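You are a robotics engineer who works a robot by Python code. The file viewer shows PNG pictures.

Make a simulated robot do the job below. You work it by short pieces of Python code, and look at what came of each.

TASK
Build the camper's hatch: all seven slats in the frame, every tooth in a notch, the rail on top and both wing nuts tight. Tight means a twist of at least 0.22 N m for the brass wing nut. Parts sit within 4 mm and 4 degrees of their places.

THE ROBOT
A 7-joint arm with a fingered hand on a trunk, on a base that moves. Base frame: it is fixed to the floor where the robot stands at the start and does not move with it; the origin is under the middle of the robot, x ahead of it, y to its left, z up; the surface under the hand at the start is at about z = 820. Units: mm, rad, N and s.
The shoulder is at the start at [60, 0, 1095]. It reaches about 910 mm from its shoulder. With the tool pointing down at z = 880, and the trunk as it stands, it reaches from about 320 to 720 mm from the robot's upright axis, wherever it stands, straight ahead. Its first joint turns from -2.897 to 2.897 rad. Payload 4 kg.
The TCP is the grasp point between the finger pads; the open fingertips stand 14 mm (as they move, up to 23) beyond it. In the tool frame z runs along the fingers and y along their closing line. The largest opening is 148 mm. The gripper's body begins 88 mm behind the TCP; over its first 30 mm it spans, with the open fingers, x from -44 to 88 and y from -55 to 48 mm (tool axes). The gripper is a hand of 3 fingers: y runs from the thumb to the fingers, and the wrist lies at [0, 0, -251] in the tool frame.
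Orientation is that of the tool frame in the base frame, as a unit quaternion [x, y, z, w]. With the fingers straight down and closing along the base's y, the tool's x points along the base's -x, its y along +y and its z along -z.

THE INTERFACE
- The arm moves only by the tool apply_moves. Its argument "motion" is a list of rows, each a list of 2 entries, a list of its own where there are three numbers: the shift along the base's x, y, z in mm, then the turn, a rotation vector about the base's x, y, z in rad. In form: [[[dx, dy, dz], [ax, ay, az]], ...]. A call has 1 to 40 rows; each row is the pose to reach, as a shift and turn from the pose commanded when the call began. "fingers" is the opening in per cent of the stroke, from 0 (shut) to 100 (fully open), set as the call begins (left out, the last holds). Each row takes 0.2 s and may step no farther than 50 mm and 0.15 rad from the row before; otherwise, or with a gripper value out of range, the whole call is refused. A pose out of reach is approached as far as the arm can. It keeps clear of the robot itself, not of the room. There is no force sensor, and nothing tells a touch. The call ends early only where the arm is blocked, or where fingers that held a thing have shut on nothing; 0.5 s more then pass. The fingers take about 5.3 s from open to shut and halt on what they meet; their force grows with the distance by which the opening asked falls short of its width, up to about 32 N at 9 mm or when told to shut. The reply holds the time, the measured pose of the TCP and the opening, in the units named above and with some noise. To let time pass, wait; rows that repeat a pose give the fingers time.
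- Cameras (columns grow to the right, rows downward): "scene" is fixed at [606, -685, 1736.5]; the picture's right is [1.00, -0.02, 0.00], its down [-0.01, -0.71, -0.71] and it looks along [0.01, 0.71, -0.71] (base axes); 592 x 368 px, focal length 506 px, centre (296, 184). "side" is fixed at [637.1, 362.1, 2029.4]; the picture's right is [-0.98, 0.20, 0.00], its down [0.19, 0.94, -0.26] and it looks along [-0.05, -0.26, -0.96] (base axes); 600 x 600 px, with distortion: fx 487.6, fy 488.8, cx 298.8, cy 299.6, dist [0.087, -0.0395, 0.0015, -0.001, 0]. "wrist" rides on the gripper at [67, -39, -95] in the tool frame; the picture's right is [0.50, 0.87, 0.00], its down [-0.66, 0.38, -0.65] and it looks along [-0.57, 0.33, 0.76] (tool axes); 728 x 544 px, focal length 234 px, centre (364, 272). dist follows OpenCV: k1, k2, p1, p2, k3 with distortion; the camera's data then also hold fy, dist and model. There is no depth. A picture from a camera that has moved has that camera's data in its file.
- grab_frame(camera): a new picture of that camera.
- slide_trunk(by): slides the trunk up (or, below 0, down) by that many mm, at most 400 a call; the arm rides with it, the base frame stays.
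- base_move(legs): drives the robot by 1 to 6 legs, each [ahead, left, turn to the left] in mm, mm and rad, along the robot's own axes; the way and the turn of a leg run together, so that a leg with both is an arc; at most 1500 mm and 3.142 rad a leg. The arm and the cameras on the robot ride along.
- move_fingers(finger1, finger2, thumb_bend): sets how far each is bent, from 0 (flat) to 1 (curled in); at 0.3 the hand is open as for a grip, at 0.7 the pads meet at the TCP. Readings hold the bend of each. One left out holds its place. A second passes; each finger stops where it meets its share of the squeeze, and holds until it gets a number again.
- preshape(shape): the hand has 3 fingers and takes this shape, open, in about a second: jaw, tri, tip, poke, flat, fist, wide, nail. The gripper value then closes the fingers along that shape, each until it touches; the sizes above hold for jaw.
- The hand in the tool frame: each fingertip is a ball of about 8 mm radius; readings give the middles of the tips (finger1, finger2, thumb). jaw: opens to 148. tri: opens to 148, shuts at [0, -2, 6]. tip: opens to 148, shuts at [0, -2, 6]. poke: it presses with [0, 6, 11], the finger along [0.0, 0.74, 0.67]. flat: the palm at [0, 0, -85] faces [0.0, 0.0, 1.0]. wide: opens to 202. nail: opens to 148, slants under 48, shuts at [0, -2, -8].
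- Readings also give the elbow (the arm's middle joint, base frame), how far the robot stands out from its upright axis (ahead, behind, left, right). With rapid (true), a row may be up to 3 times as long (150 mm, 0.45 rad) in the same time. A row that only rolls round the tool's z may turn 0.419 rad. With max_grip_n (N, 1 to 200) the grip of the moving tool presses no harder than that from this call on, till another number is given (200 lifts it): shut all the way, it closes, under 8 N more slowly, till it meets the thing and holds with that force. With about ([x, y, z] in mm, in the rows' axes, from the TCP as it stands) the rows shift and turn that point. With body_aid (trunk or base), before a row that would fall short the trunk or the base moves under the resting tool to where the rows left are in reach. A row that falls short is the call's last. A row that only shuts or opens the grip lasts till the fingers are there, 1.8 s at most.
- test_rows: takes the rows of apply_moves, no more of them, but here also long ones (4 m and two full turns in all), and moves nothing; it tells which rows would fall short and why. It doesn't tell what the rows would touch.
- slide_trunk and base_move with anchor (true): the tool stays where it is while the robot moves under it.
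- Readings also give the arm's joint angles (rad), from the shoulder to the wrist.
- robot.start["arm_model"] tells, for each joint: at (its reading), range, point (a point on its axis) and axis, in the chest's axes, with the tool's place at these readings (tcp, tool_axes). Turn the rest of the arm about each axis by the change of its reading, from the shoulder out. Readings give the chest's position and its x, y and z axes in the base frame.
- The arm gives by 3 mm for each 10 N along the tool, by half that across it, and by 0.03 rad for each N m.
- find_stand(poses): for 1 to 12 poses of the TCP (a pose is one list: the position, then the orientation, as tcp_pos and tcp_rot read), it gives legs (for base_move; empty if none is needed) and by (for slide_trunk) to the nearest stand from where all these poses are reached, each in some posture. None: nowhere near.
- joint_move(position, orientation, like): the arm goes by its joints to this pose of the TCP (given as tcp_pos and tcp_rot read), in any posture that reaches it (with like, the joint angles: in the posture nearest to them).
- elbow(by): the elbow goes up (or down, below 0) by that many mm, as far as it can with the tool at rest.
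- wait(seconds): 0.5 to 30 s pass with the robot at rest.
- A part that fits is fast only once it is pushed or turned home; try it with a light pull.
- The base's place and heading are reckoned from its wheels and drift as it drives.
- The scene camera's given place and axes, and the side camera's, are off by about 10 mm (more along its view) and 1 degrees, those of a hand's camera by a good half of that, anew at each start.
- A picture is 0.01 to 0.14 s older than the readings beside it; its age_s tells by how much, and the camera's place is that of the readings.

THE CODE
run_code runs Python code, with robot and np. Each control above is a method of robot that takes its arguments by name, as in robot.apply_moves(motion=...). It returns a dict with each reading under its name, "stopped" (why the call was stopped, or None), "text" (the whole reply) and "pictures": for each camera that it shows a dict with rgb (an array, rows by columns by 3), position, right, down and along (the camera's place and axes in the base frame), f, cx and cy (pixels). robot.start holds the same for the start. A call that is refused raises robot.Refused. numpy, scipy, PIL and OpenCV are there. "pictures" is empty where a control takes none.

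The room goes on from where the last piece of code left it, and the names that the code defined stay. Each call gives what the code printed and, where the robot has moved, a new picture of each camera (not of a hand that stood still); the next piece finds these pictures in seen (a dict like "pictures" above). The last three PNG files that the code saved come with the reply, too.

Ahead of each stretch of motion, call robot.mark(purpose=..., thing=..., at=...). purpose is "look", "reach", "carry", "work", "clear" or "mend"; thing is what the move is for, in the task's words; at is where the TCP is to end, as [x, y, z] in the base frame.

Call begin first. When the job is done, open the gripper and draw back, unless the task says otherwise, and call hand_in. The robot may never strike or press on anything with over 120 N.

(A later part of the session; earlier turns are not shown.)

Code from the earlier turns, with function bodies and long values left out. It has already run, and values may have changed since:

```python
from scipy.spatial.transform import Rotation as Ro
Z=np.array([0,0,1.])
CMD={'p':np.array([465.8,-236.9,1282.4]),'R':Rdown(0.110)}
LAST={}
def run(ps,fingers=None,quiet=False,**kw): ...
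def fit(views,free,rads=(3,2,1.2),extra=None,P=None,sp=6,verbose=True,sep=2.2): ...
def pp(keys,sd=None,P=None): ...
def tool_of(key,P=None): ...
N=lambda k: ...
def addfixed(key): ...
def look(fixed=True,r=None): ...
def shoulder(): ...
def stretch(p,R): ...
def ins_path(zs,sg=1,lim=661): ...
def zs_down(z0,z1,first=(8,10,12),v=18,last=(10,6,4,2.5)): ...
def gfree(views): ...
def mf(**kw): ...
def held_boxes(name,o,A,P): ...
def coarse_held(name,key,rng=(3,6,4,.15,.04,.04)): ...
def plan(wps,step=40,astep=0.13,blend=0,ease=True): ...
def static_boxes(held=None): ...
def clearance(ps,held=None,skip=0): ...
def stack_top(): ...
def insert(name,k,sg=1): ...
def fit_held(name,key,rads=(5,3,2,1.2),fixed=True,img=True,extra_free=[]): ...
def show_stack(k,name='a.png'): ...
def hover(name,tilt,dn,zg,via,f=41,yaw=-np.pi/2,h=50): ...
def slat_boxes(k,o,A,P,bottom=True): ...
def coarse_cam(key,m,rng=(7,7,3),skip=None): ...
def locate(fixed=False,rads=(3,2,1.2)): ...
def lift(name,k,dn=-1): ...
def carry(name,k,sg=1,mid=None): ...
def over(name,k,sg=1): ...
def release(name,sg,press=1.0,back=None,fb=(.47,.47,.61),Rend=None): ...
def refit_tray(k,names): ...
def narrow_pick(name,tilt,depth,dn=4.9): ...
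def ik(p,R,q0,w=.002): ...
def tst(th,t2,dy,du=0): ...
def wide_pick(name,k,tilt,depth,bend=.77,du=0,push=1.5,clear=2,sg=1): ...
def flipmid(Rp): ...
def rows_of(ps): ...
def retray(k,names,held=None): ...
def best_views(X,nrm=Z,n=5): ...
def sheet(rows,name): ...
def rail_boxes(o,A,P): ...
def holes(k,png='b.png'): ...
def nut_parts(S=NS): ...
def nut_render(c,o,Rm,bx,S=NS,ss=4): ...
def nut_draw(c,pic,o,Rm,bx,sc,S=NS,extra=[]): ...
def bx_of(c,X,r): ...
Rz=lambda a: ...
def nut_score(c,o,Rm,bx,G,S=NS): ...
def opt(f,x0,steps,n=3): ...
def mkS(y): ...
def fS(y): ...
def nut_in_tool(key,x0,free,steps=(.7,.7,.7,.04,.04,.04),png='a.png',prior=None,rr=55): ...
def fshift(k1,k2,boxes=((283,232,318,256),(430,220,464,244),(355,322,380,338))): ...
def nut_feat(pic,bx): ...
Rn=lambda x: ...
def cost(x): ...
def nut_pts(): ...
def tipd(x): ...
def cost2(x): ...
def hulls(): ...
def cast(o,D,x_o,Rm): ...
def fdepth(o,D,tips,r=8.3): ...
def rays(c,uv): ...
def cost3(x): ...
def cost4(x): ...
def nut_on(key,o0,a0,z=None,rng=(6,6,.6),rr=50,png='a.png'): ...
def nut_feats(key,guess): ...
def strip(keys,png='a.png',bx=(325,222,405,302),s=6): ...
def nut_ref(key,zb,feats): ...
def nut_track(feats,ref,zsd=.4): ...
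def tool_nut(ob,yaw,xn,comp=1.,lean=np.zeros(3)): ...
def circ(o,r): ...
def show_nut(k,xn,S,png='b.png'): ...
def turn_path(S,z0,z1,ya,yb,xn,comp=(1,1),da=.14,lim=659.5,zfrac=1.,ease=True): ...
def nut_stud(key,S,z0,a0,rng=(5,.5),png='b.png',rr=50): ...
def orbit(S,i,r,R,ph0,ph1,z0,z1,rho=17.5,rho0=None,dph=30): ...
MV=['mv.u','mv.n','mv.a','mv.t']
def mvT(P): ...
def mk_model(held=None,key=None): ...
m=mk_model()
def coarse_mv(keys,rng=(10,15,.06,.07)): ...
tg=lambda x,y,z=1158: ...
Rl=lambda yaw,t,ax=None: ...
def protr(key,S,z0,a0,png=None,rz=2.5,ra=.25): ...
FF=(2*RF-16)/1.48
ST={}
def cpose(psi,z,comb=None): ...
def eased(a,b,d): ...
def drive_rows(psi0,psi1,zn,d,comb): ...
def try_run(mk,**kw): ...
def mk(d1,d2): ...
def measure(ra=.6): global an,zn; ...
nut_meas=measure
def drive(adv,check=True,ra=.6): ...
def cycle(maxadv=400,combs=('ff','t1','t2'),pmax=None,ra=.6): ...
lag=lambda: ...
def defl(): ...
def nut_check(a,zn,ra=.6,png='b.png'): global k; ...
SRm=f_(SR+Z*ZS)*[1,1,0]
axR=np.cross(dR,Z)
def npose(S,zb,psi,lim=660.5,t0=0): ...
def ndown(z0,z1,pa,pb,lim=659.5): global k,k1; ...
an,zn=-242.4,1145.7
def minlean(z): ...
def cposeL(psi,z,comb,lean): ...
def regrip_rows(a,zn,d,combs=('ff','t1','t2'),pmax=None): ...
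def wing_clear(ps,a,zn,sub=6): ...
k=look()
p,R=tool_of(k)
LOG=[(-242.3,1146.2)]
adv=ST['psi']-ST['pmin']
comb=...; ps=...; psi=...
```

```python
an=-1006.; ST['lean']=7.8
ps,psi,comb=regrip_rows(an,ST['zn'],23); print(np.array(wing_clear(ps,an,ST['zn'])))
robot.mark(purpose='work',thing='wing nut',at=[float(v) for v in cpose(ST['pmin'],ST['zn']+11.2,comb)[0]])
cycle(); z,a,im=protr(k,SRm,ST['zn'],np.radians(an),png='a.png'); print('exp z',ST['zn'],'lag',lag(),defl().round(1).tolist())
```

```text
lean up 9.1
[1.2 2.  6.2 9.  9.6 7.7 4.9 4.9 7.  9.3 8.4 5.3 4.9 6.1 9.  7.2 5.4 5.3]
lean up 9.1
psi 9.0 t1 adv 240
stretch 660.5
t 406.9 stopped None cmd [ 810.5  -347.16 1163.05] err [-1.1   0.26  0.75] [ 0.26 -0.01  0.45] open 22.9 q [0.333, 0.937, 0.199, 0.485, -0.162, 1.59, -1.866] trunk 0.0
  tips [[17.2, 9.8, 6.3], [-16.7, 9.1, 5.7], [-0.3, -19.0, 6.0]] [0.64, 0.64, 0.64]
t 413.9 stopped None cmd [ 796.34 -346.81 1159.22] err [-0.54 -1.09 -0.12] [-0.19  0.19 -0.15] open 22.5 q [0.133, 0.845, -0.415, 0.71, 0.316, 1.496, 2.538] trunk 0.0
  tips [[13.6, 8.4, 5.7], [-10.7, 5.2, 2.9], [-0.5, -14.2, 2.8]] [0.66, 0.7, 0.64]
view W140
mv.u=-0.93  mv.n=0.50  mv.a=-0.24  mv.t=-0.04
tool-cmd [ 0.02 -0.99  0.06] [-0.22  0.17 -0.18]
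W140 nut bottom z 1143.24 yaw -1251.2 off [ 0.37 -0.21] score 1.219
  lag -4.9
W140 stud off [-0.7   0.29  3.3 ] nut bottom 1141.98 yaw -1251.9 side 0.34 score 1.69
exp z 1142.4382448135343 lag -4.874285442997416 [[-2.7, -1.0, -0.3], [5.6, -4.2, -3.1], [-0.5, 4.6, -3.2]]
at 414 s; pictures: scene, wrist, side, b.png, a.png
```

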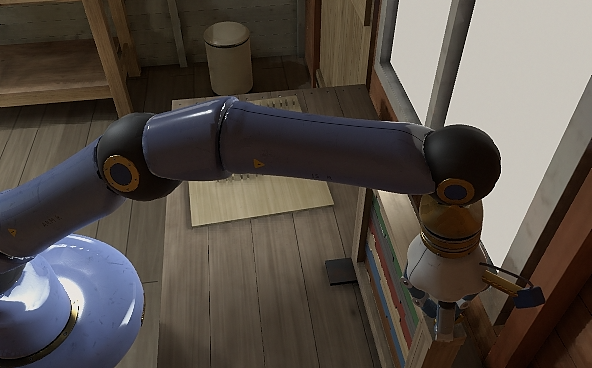

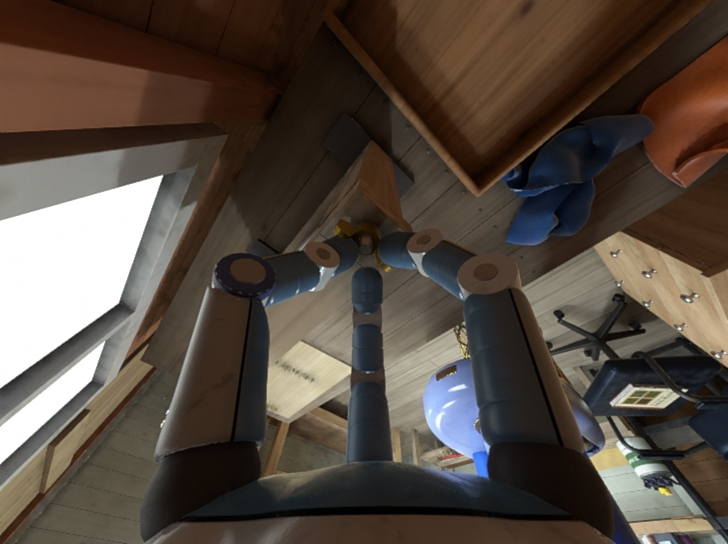

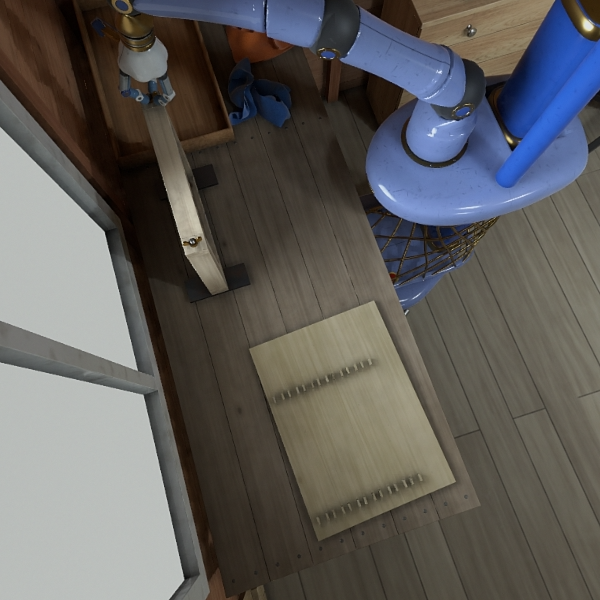

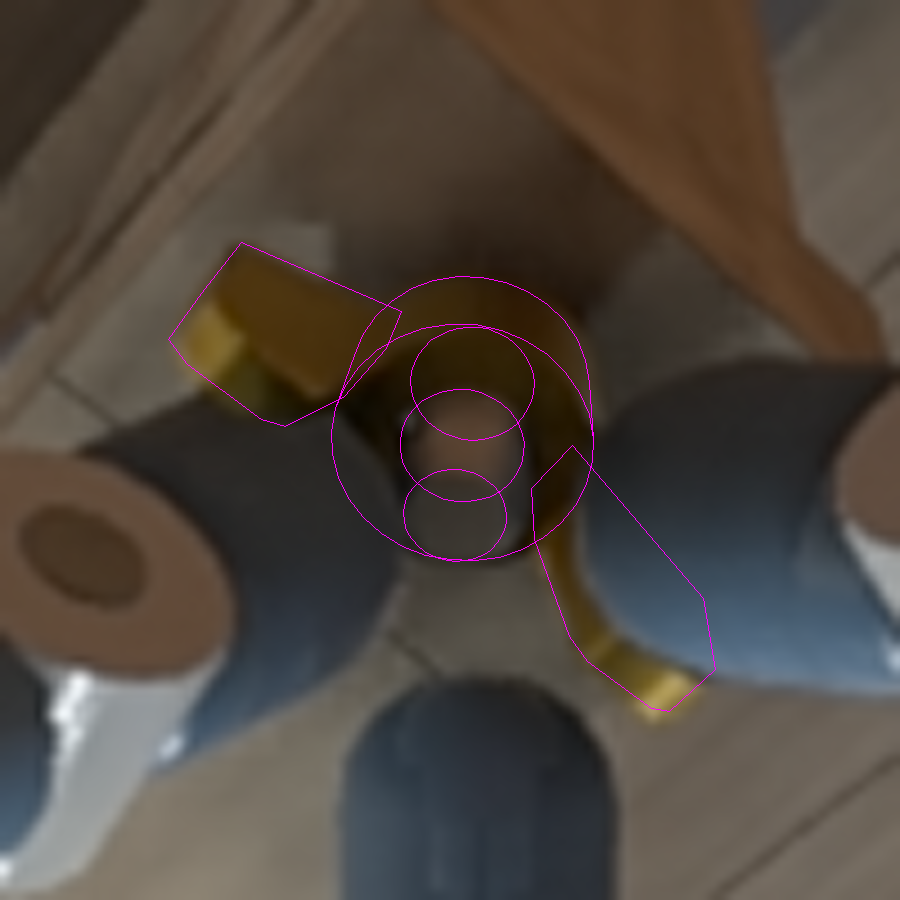

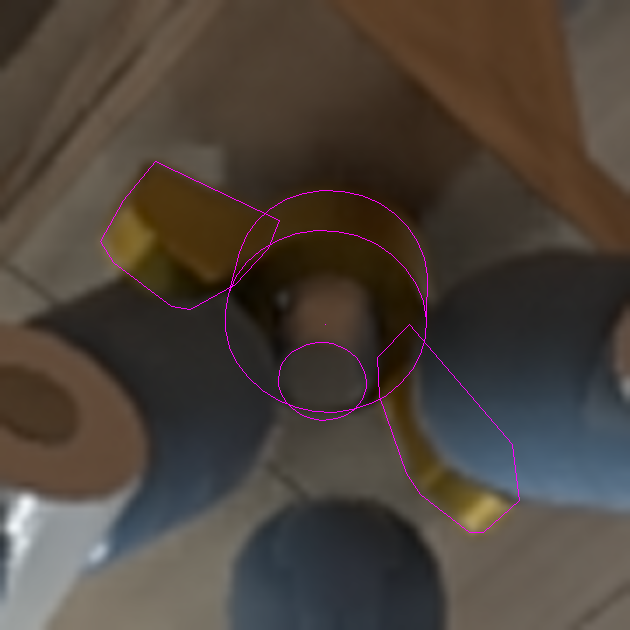

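```python
print(LAST['r']['text'])
r=robot.grab_frame(camera='wrist'); print(r['text'])
strip(['W137',k],bx=(300,205,440,315),s=6)
```

```text
time: 413.9
tcp_pos: [795.8, -347.9, 1159.1]
tcp_rot: [0.806, -0.587, 0.061, -0.027]
opening: 22.5
shape: jaw
bend: [0.66, 0.7, 0.64]
fingertips: [[13.6, 8.4, 5.7], [-10.7, 5.2, 2.9], [-0.5, -14.2, 2.8]]
joint angles: [0.133, 0.845, -0.415, 0.71, 0.316, 1.496, 2.538]
elbow: [451.5, -261.1, 1354.0]
joints allow a turn about the tool's z of: [0.524, -5.76]
trunk travel left (down, up): [-590.0, 0.0]
robot x, y, heading: [123.3, -242.2, 0.108]
stands out: [721.0, 333.0, 335.0, 309.0]
chest position: [119.8, -244.1, 1154.9]
chest axes: [[0.9941, 0.1082, -0.0003], [-0.1082, 0.9941, 0.0005], [0.0003, -0.0005, 1.0]]
taken
at 414 s; pictures: a.png
```

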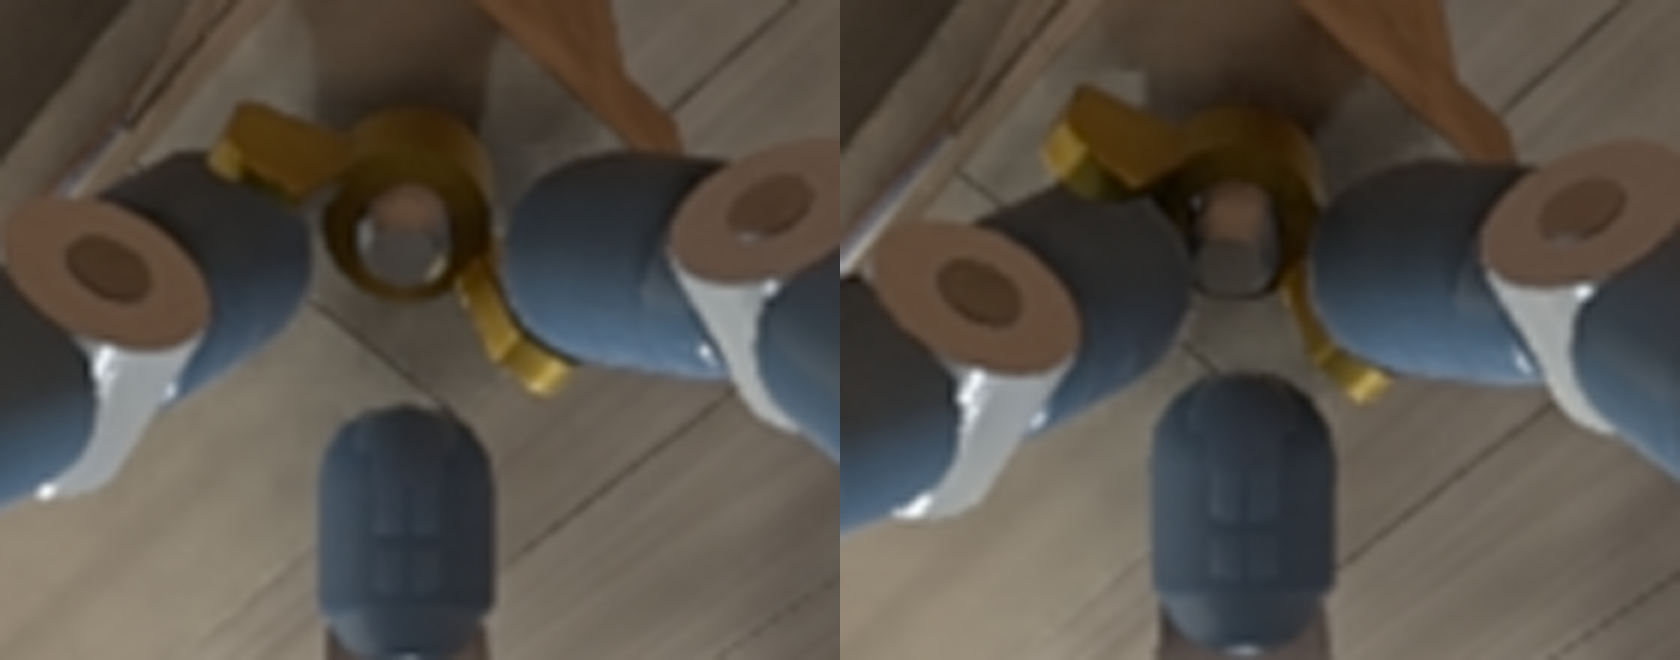

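```python
an=-1251.5; ST['lean']=7.7
ps,psi,comb=regrip_rows(an-9,ST['zn'],23,('ff',),56); print(psi,np.array(wing_clear(ps,an,ST['zn'])))
print(robot.test_rows(motion=rows_of(ps))['text'])
robot.mark(purpose='work',thing='wing nut',at=[float(v) for v in ps[-1][0]])
r=run([(CMD['p']+Z*.5,Rl(ST['psi']+2,7.8,axR))]+ps[:3],fingers=FF+2.7)
k=look(); addfixed(k); sd,Ms=fit({k:m,'S'+k:m,'D'+k:m},MV+N(k),rads=(3,2,1.2),sp=4,verbose=False); pp(MV)
p,R=tool_of(k); print('tool-cmd',p-CMD['p'],np.degrees((Ro.from_matrix(R)*CMD['R'].inv()).as_rotvec()))
z,a,im=protr(k,SRm,ST['zn'],np.radians(an),png='a.png')
```

```text
lean up 9.4
54.5 [ 2.6  3.9  5.4  3.8  3.4  5.  10.1  9.2  4.5  3.4  4.2  8.6 10.7  5.5  3.4  3.6  6.7  6.3  3.9  3.8]
every row is in reach
fingertips at the last pose, as now bent (base frame): [[796.0, -365.0, 1156.0], [812.0, -347.0, 1160.0], [822.0, -366.0, 1162.0]]
t 415.2 stopped None cmd [ 810.63 -358.49 1180.75] err [-0.63  2.69  0.55] [-0.3   0.14  0.14] open 25.2 q [0.211, 0.949, -0.377, 0.424, 0.319, 1.63, 2.391] trunk 0.0
  tips [[17.4, 11.6, 5.7], [-18.9, 10.6, 6.6], [0.5, -21.0, 6.2]] [0.63, 0.63, 0.63]
view W141
mv.u=-0.81  mv.n=0.51  mv.a=-0.26  mv.t=-0.03
tool-cmd [0.16 1.72 0.95] [-0.41  0.19  0.21]
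W141 stud off [-1.11  0.04  3.29] nut bottom 1142.11 yaw -1250.7 side 0.63 score 2.05
at 415 s; pictures: scene, wrist, side, a.png
```

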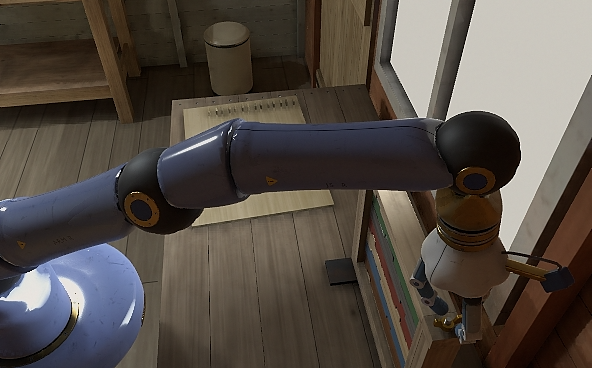

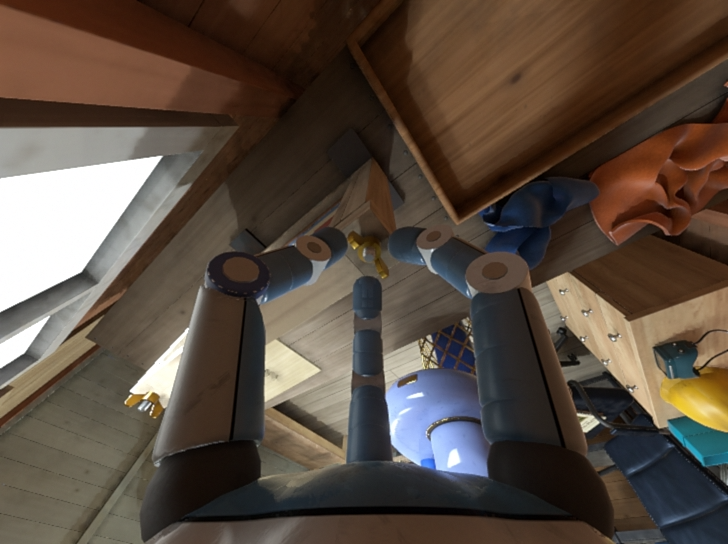

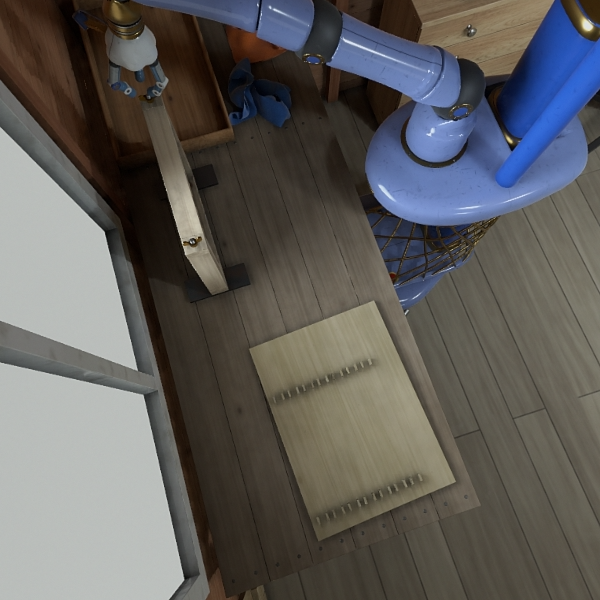

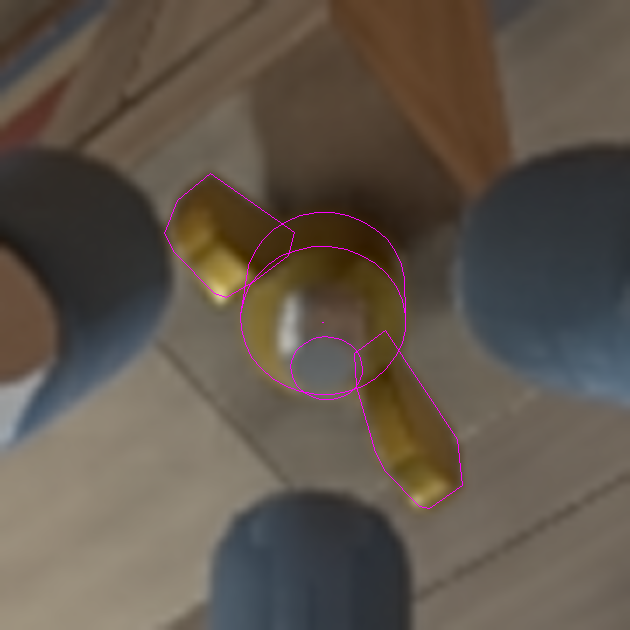

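```python
an=-1251.; LOG.append((an,1142.2)); adv=165; free=11.5
dr=drive_rows(psi,psi-free-adv,ST['zn'],8.4,comb); allr=ps[3:]+dr; print(len(allr),max(stretch(*q) for q in allr))
assert 'every row' in robot.test_rows(motion=rows_of(allr))['text']
robot.mark(purpose='work',thing='wing nut',at=[float(v) for v in allr[-1][0]])
r=run(allr,fingers=FF)
ST.update(psi=psi-free-adv,comb=comb,adv=adv); ST['zn']-=adv/360*1.25; nut_meas()
z,a,im=protr(k,SRm,ST['zn'],np.radians(an),png='a.png'); print('exp z',ST['zn'],'lag',lag(),defl().round(1).tolist())
```

```text
40 660.108140872345
t 423.6 stopped None cmd [ 795.37 -348.12 1158.6 ] err [ 0.43  0.12 -1.1 ] [ 0.09 -0.07  0.58] open 21.0 q [0.202, 0.822, -0.23, 0.723, 0.18, 1.473, 0.305] trunk 0.0
  tips [[16.4, 10.5, 5.7], [-15.6, 8.3, 6.2], [-0.1, -18.8, 5.9]] [0.64, 0.64, 0.65]
view W142
mv.u=-0.72  mv.n=0.61  mv.a=-0.19  mv.t=-0.06
tool-cmd [ 0.52 -1.62 -0.35] [ 0.06 -0.14  0.39]
W142 nut bottom z 1144.36 yaw -1416.4 off [-0.01 -0.49] score 1.235
  lag -0.1
W142 stud off [-1.5  1.8  3.3] nut bottom 1144.36 yaw -1406.1 side -0.8 score 1.33
exp z 1141.8653281468676 lag -0.0595712909634587 [[0.1, 1.1, -0.3], [0.7, -1.1, 0.2], [-0.1, 0.0, -0.1]]
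at 424 s; pictures: scene, wrist, side, b.png, a.png
```

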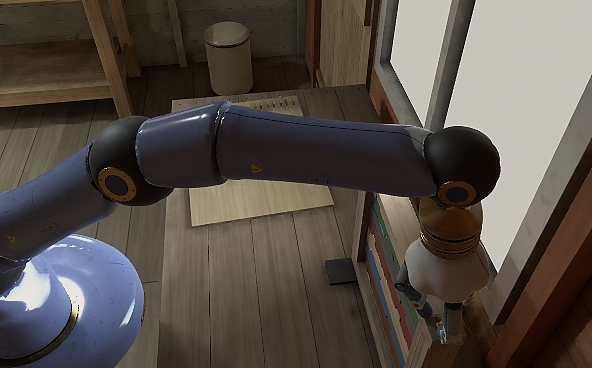

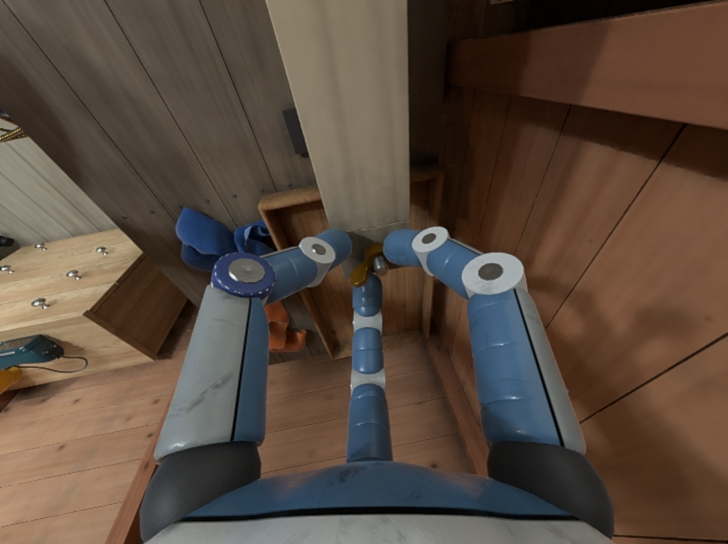

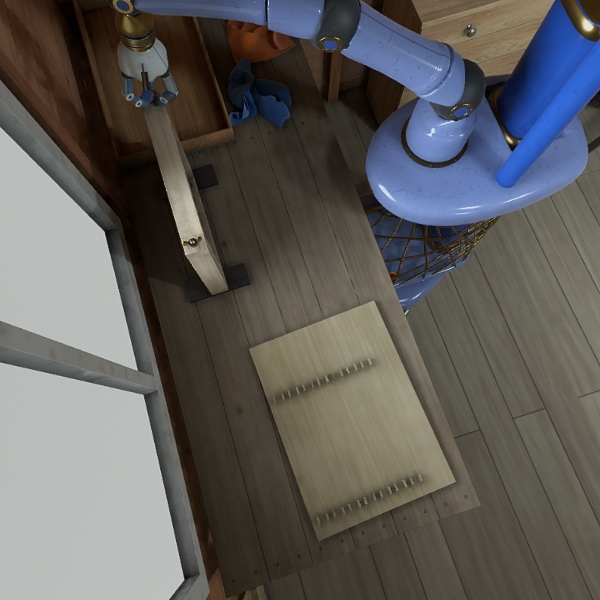

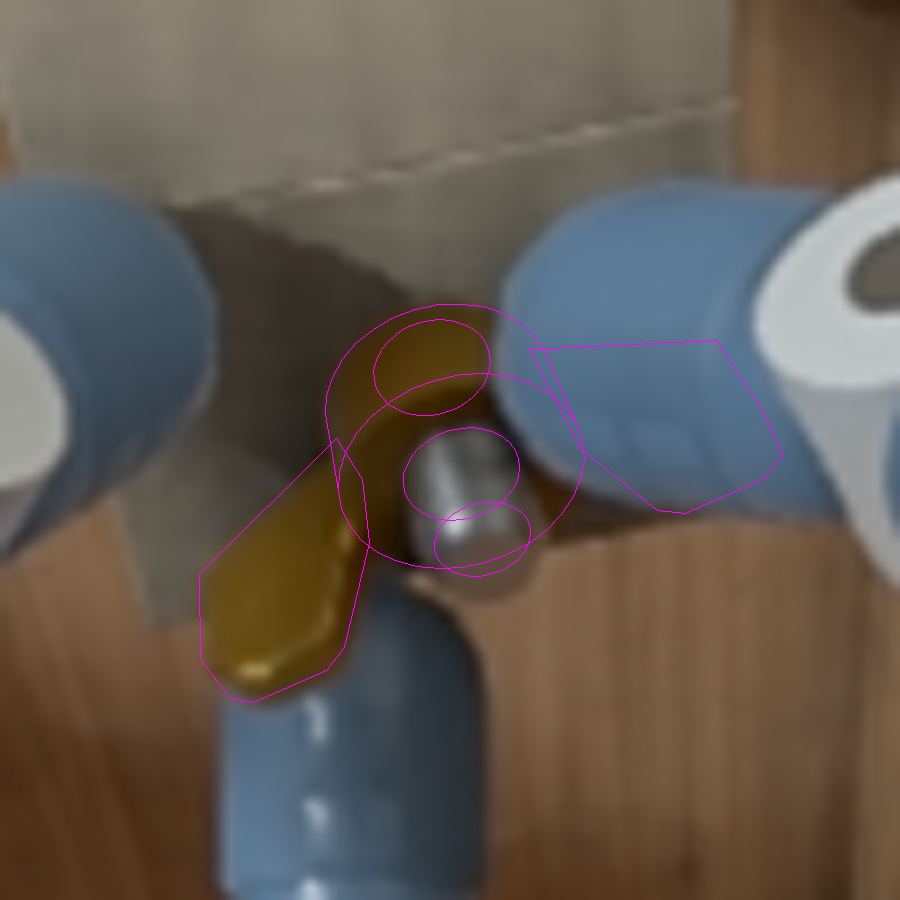

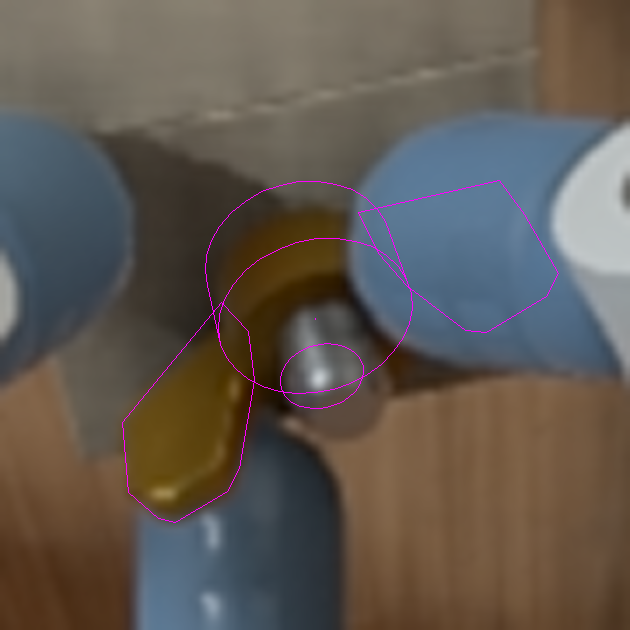

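```python
def tstep(a):
    global kprev
    kprev=k; robot.mark(purpose='work',thing='wing nut',at=[float(v) for v in cpose(ST['psi']-a,ST['zn']+12)[0]])
    drive(a); print('psi',ST['psi'],'an',an,'lag',lag(),defl().round(1).tolist()); strip(['W142',kprev,k] if kprev!='W142' else [kprev,k],bx=(325,215,425,315),s=6)
tstep(40)
```

```text
rate (23, 8.4) rows 6 stretch 645.9
t 425.3 stopped None cmd [ 800.4  -344.15 1159.07] err [-1.6  -0.65  0.83] [0.24 0.08 0.35] open 21.1 q [0.166, 0.857, -0.332, 0.67, 0.262, 1.508, 0.99] trunk 0.0
  tips [[17.3, 8.1, 5.8], [-15.6, 8.3, 6.2], [-0.1, -18.8, 5.9]] [0.64, 0.64, 0.65]
view W143
mv.u=-0.77  mv.n=0.60  mv.a=-0.20  mv.t=-0.06
tool-cmd [-0.43  0.4   0.  ] [0.2  0.08 0.22]
W143 nut bottom z 1143.27 yaw -1457.6 off [ 0.07 -0.02] score 1.2
  lag -1.3
psi -162.0 an -1457.6364827758855 lag -1.3364827758854974 [[1.0, -1.3, -0.2], [0.7, -1.1, 0.2], [-0.1, 0.0, -0.1]]
at 425 s; pictures: scene, wrist, side, b.png, a.png
```

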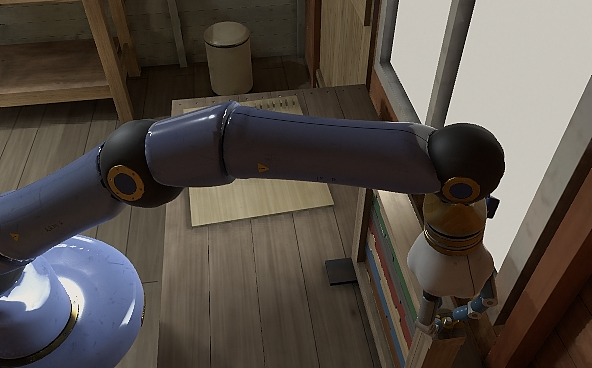

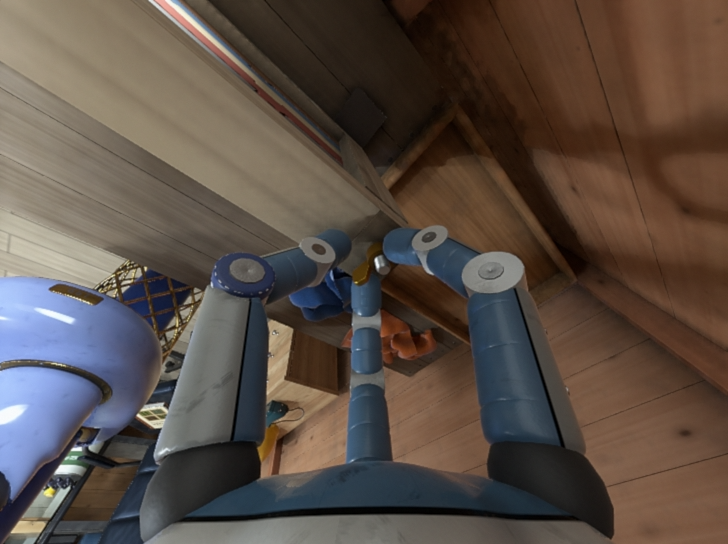

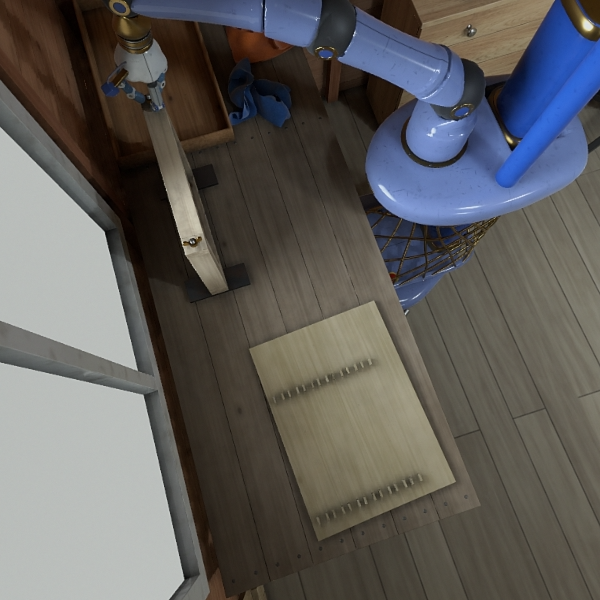

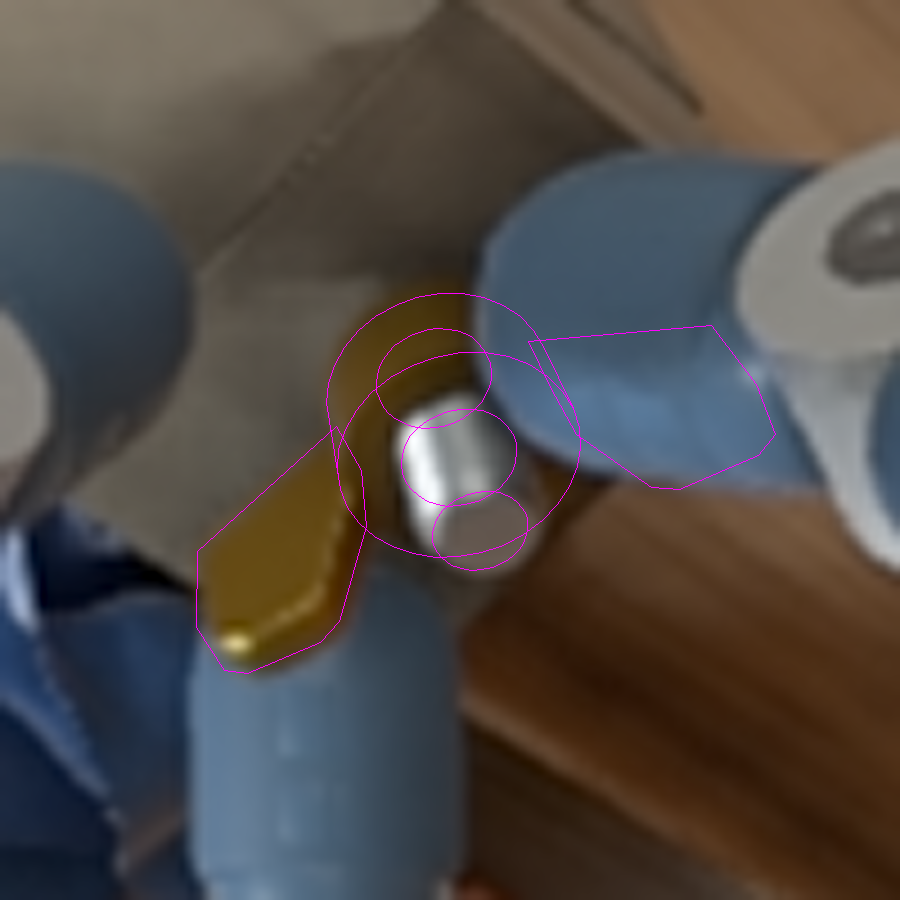

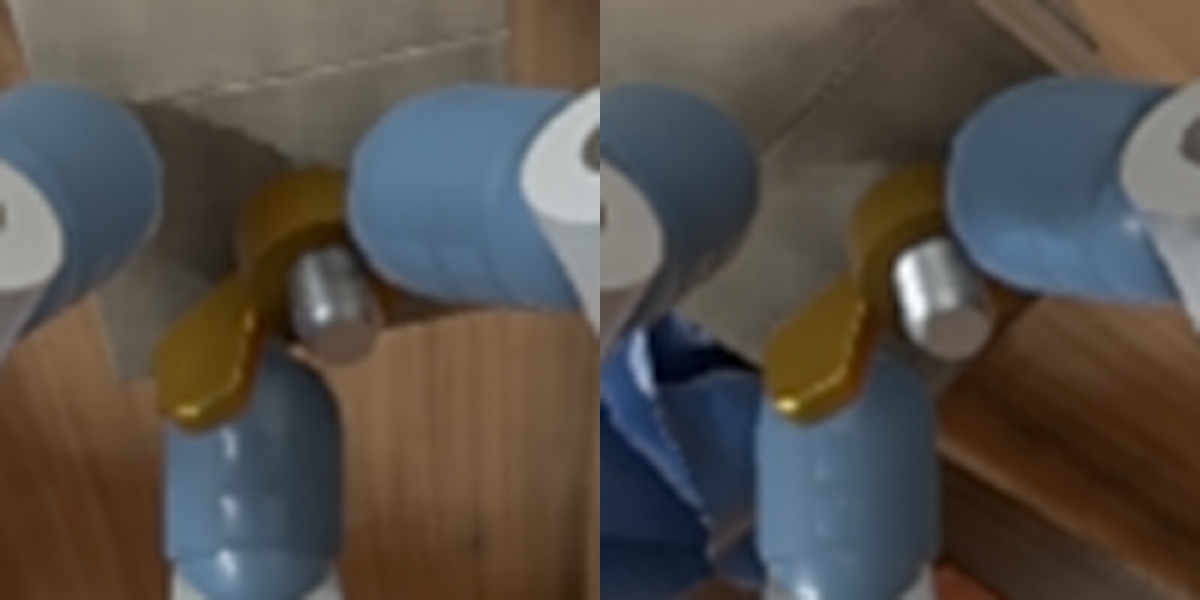

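```python
tstep(85)
```

```text
rate (23, 8.4) rows 12 stretch 657.8
t 428.2 stopped None cmd [ 811.85 -349.4  1160.43] err [-0.65  0.8  -0.33] [-0.41  0.09  0.2 ] open 20.9 q [0.168, 0.979, -0.497, 0.452, 0.422, 1.621, 2.464] trunk 0.0
  tips [[17.3, 8.1, 5.8], [-15.6, 8.3, 6.2], [-0.1, -18.8, 5.9]] [0.64, 0.64, 0.65]
view W144
mv.u=-0.94  mv.n=0.57  mv.a=-0.23  mv.t=-0.07
tool-cmd [0.79 1.12 0.3 ] [-0.35  0.2   0.08]
W144 nut bottom z 1142.8 yaw -1540.0 off [ 0.28 -0.15] score 1.22
  lag 1.3
psi -247.0 an -1540.0407422431456 lag 1.2592577568544128 [[1.0, -1.3, -0.2], [0.7, -1.1, 0.2], [-0.1, 0.0, -0.1]]
at 428 s; pictures: scene, wrist, side, b.png, a.png
```

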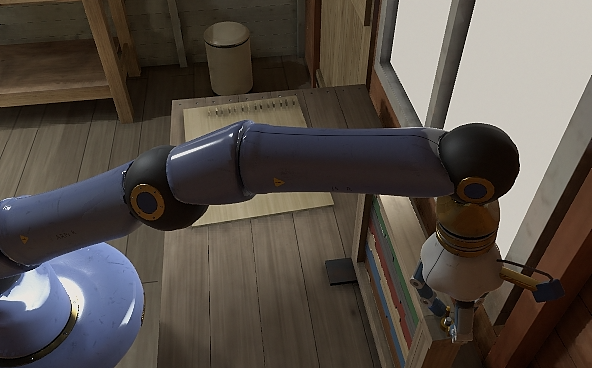

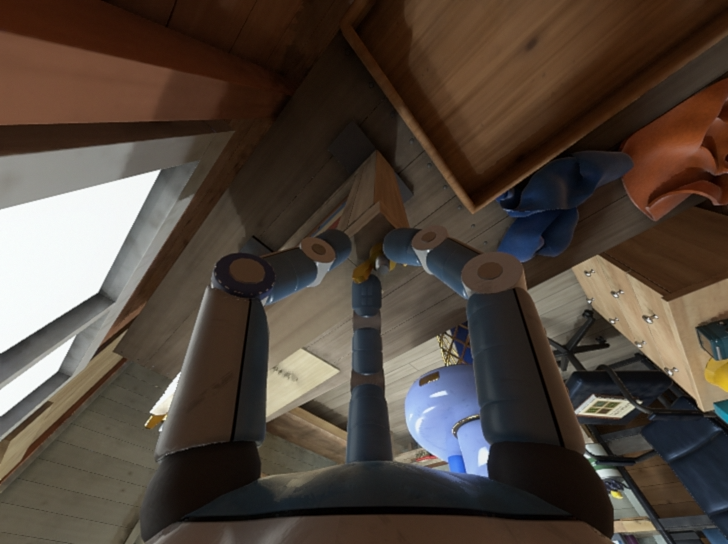

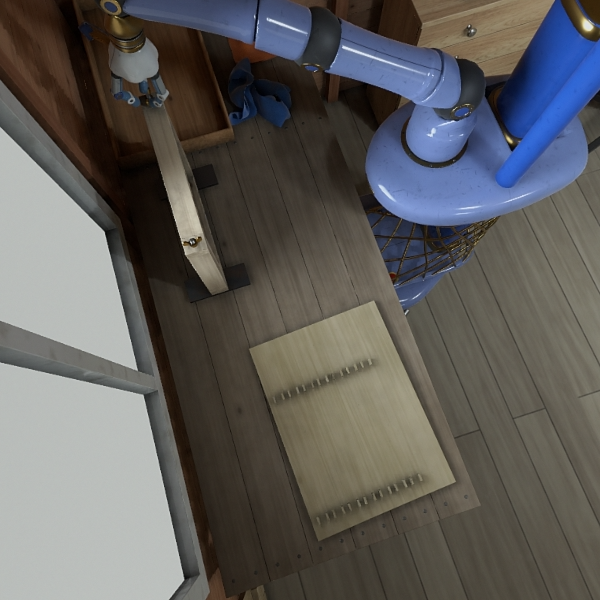

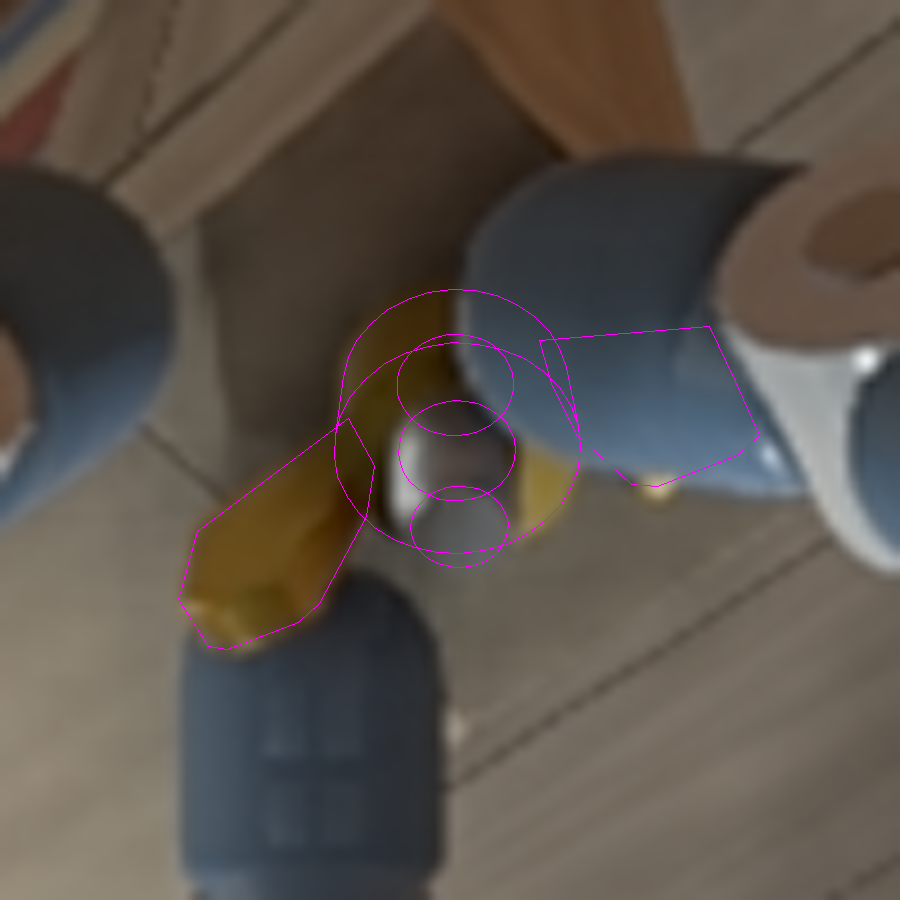

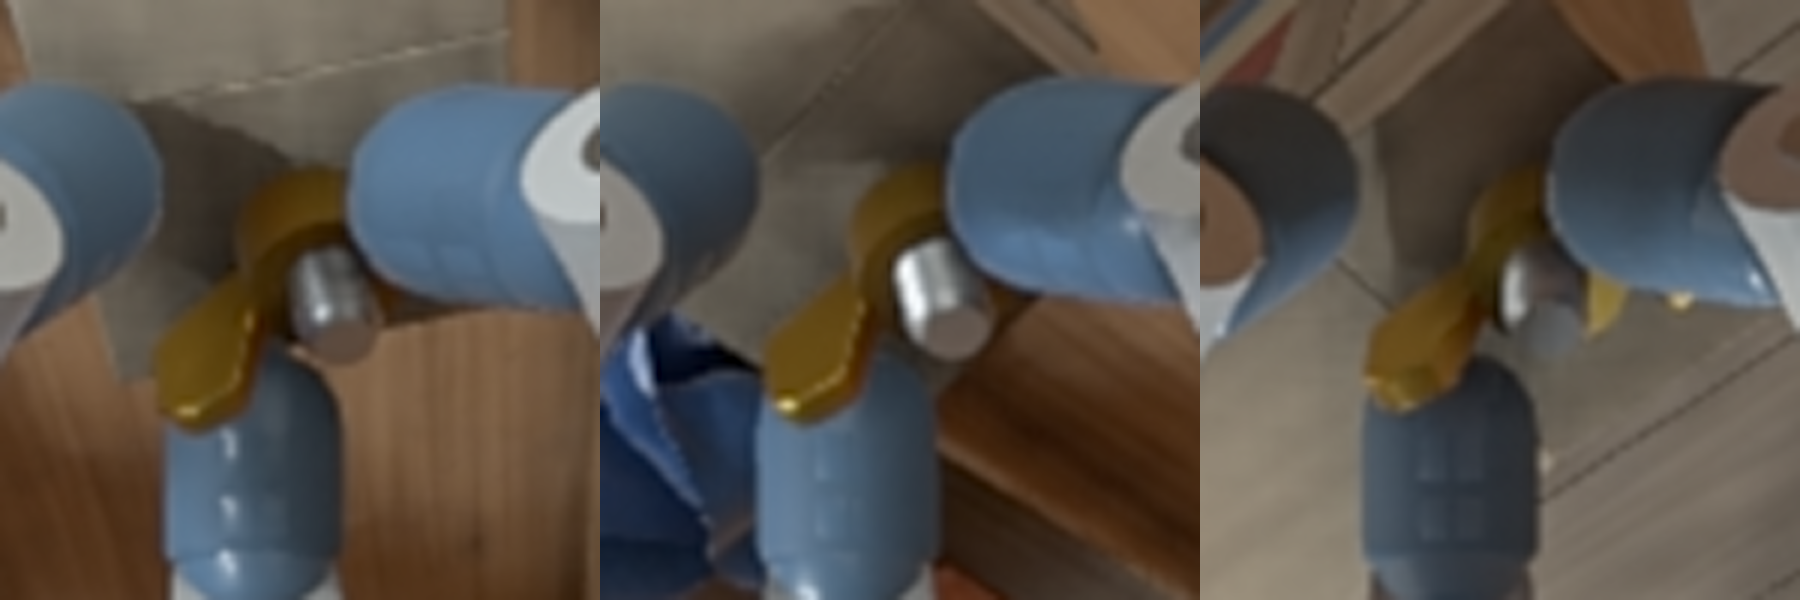

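```python
ST['zn']=1141.7; kprev=k
ps,psi,comb=regrip_rows(an,ST['zn'],23,('ff',)); print(psi,np.array(wing_clear(ps,an,ST['zn'])))
robot.mark(purpose='work',thing='wing nut',at=[float(v) for v in cpose(psi-100,ST['zn']+11.8,comb)[0]])
cycle(80,('ff',)); print('psi',ST['psi'],'an',an,'lag',lag(),defl().round(1).tolist()); strip(['W142',kprev,k],bx=(325,215,425,315),s=6)
```

```text
lean up 7.7
-45.04074224314559 [1.  1.6 5.  6.8 5.  5.  6.8 8.6 7.  6.2 5.  5.3 7.8 7.2 5.4 5.3]
lean up 7.7
psi -45.0 ff adv 80
stretch 659.8
t 434.4 stopped None cmd [ 798.   -345.34 1158.41] err [-0.1   0.14  0.29] [-0.07  0.07  1.02] open 20.8 q [0.157, 0.846, -0.347, 0.689, 0.271, 1.501, 0.684] trunk 0.0
  tips [[18.2, 4.8, 6.0], [-17.0, 16.4, 6.4], [-0.1, -18.8, 5.9]] [0.65, 0.62, 0.65]
view W145
mv.u=-0.93  mv.n=0.47  mv.a=-0.23  mv.t=-0.03
tool-cmd [-0.19  0.89 -0.07] [-0.    0.19  0.75]
W145 nut bottom z 1141.18 yaw -1591.2 off [0.36 0.02] score 1.292
  lag 28.6
psi -145.5407422431456 an -1591.2053694587087 lag 28.635372784436914 [[1.9, -4.6, 0.0], [-0.7, 7.0, 0.4], [-0.1, 0.0, -0.1]]
at 434 s; pictures: scene, wrist, side, b.png, a.png
```

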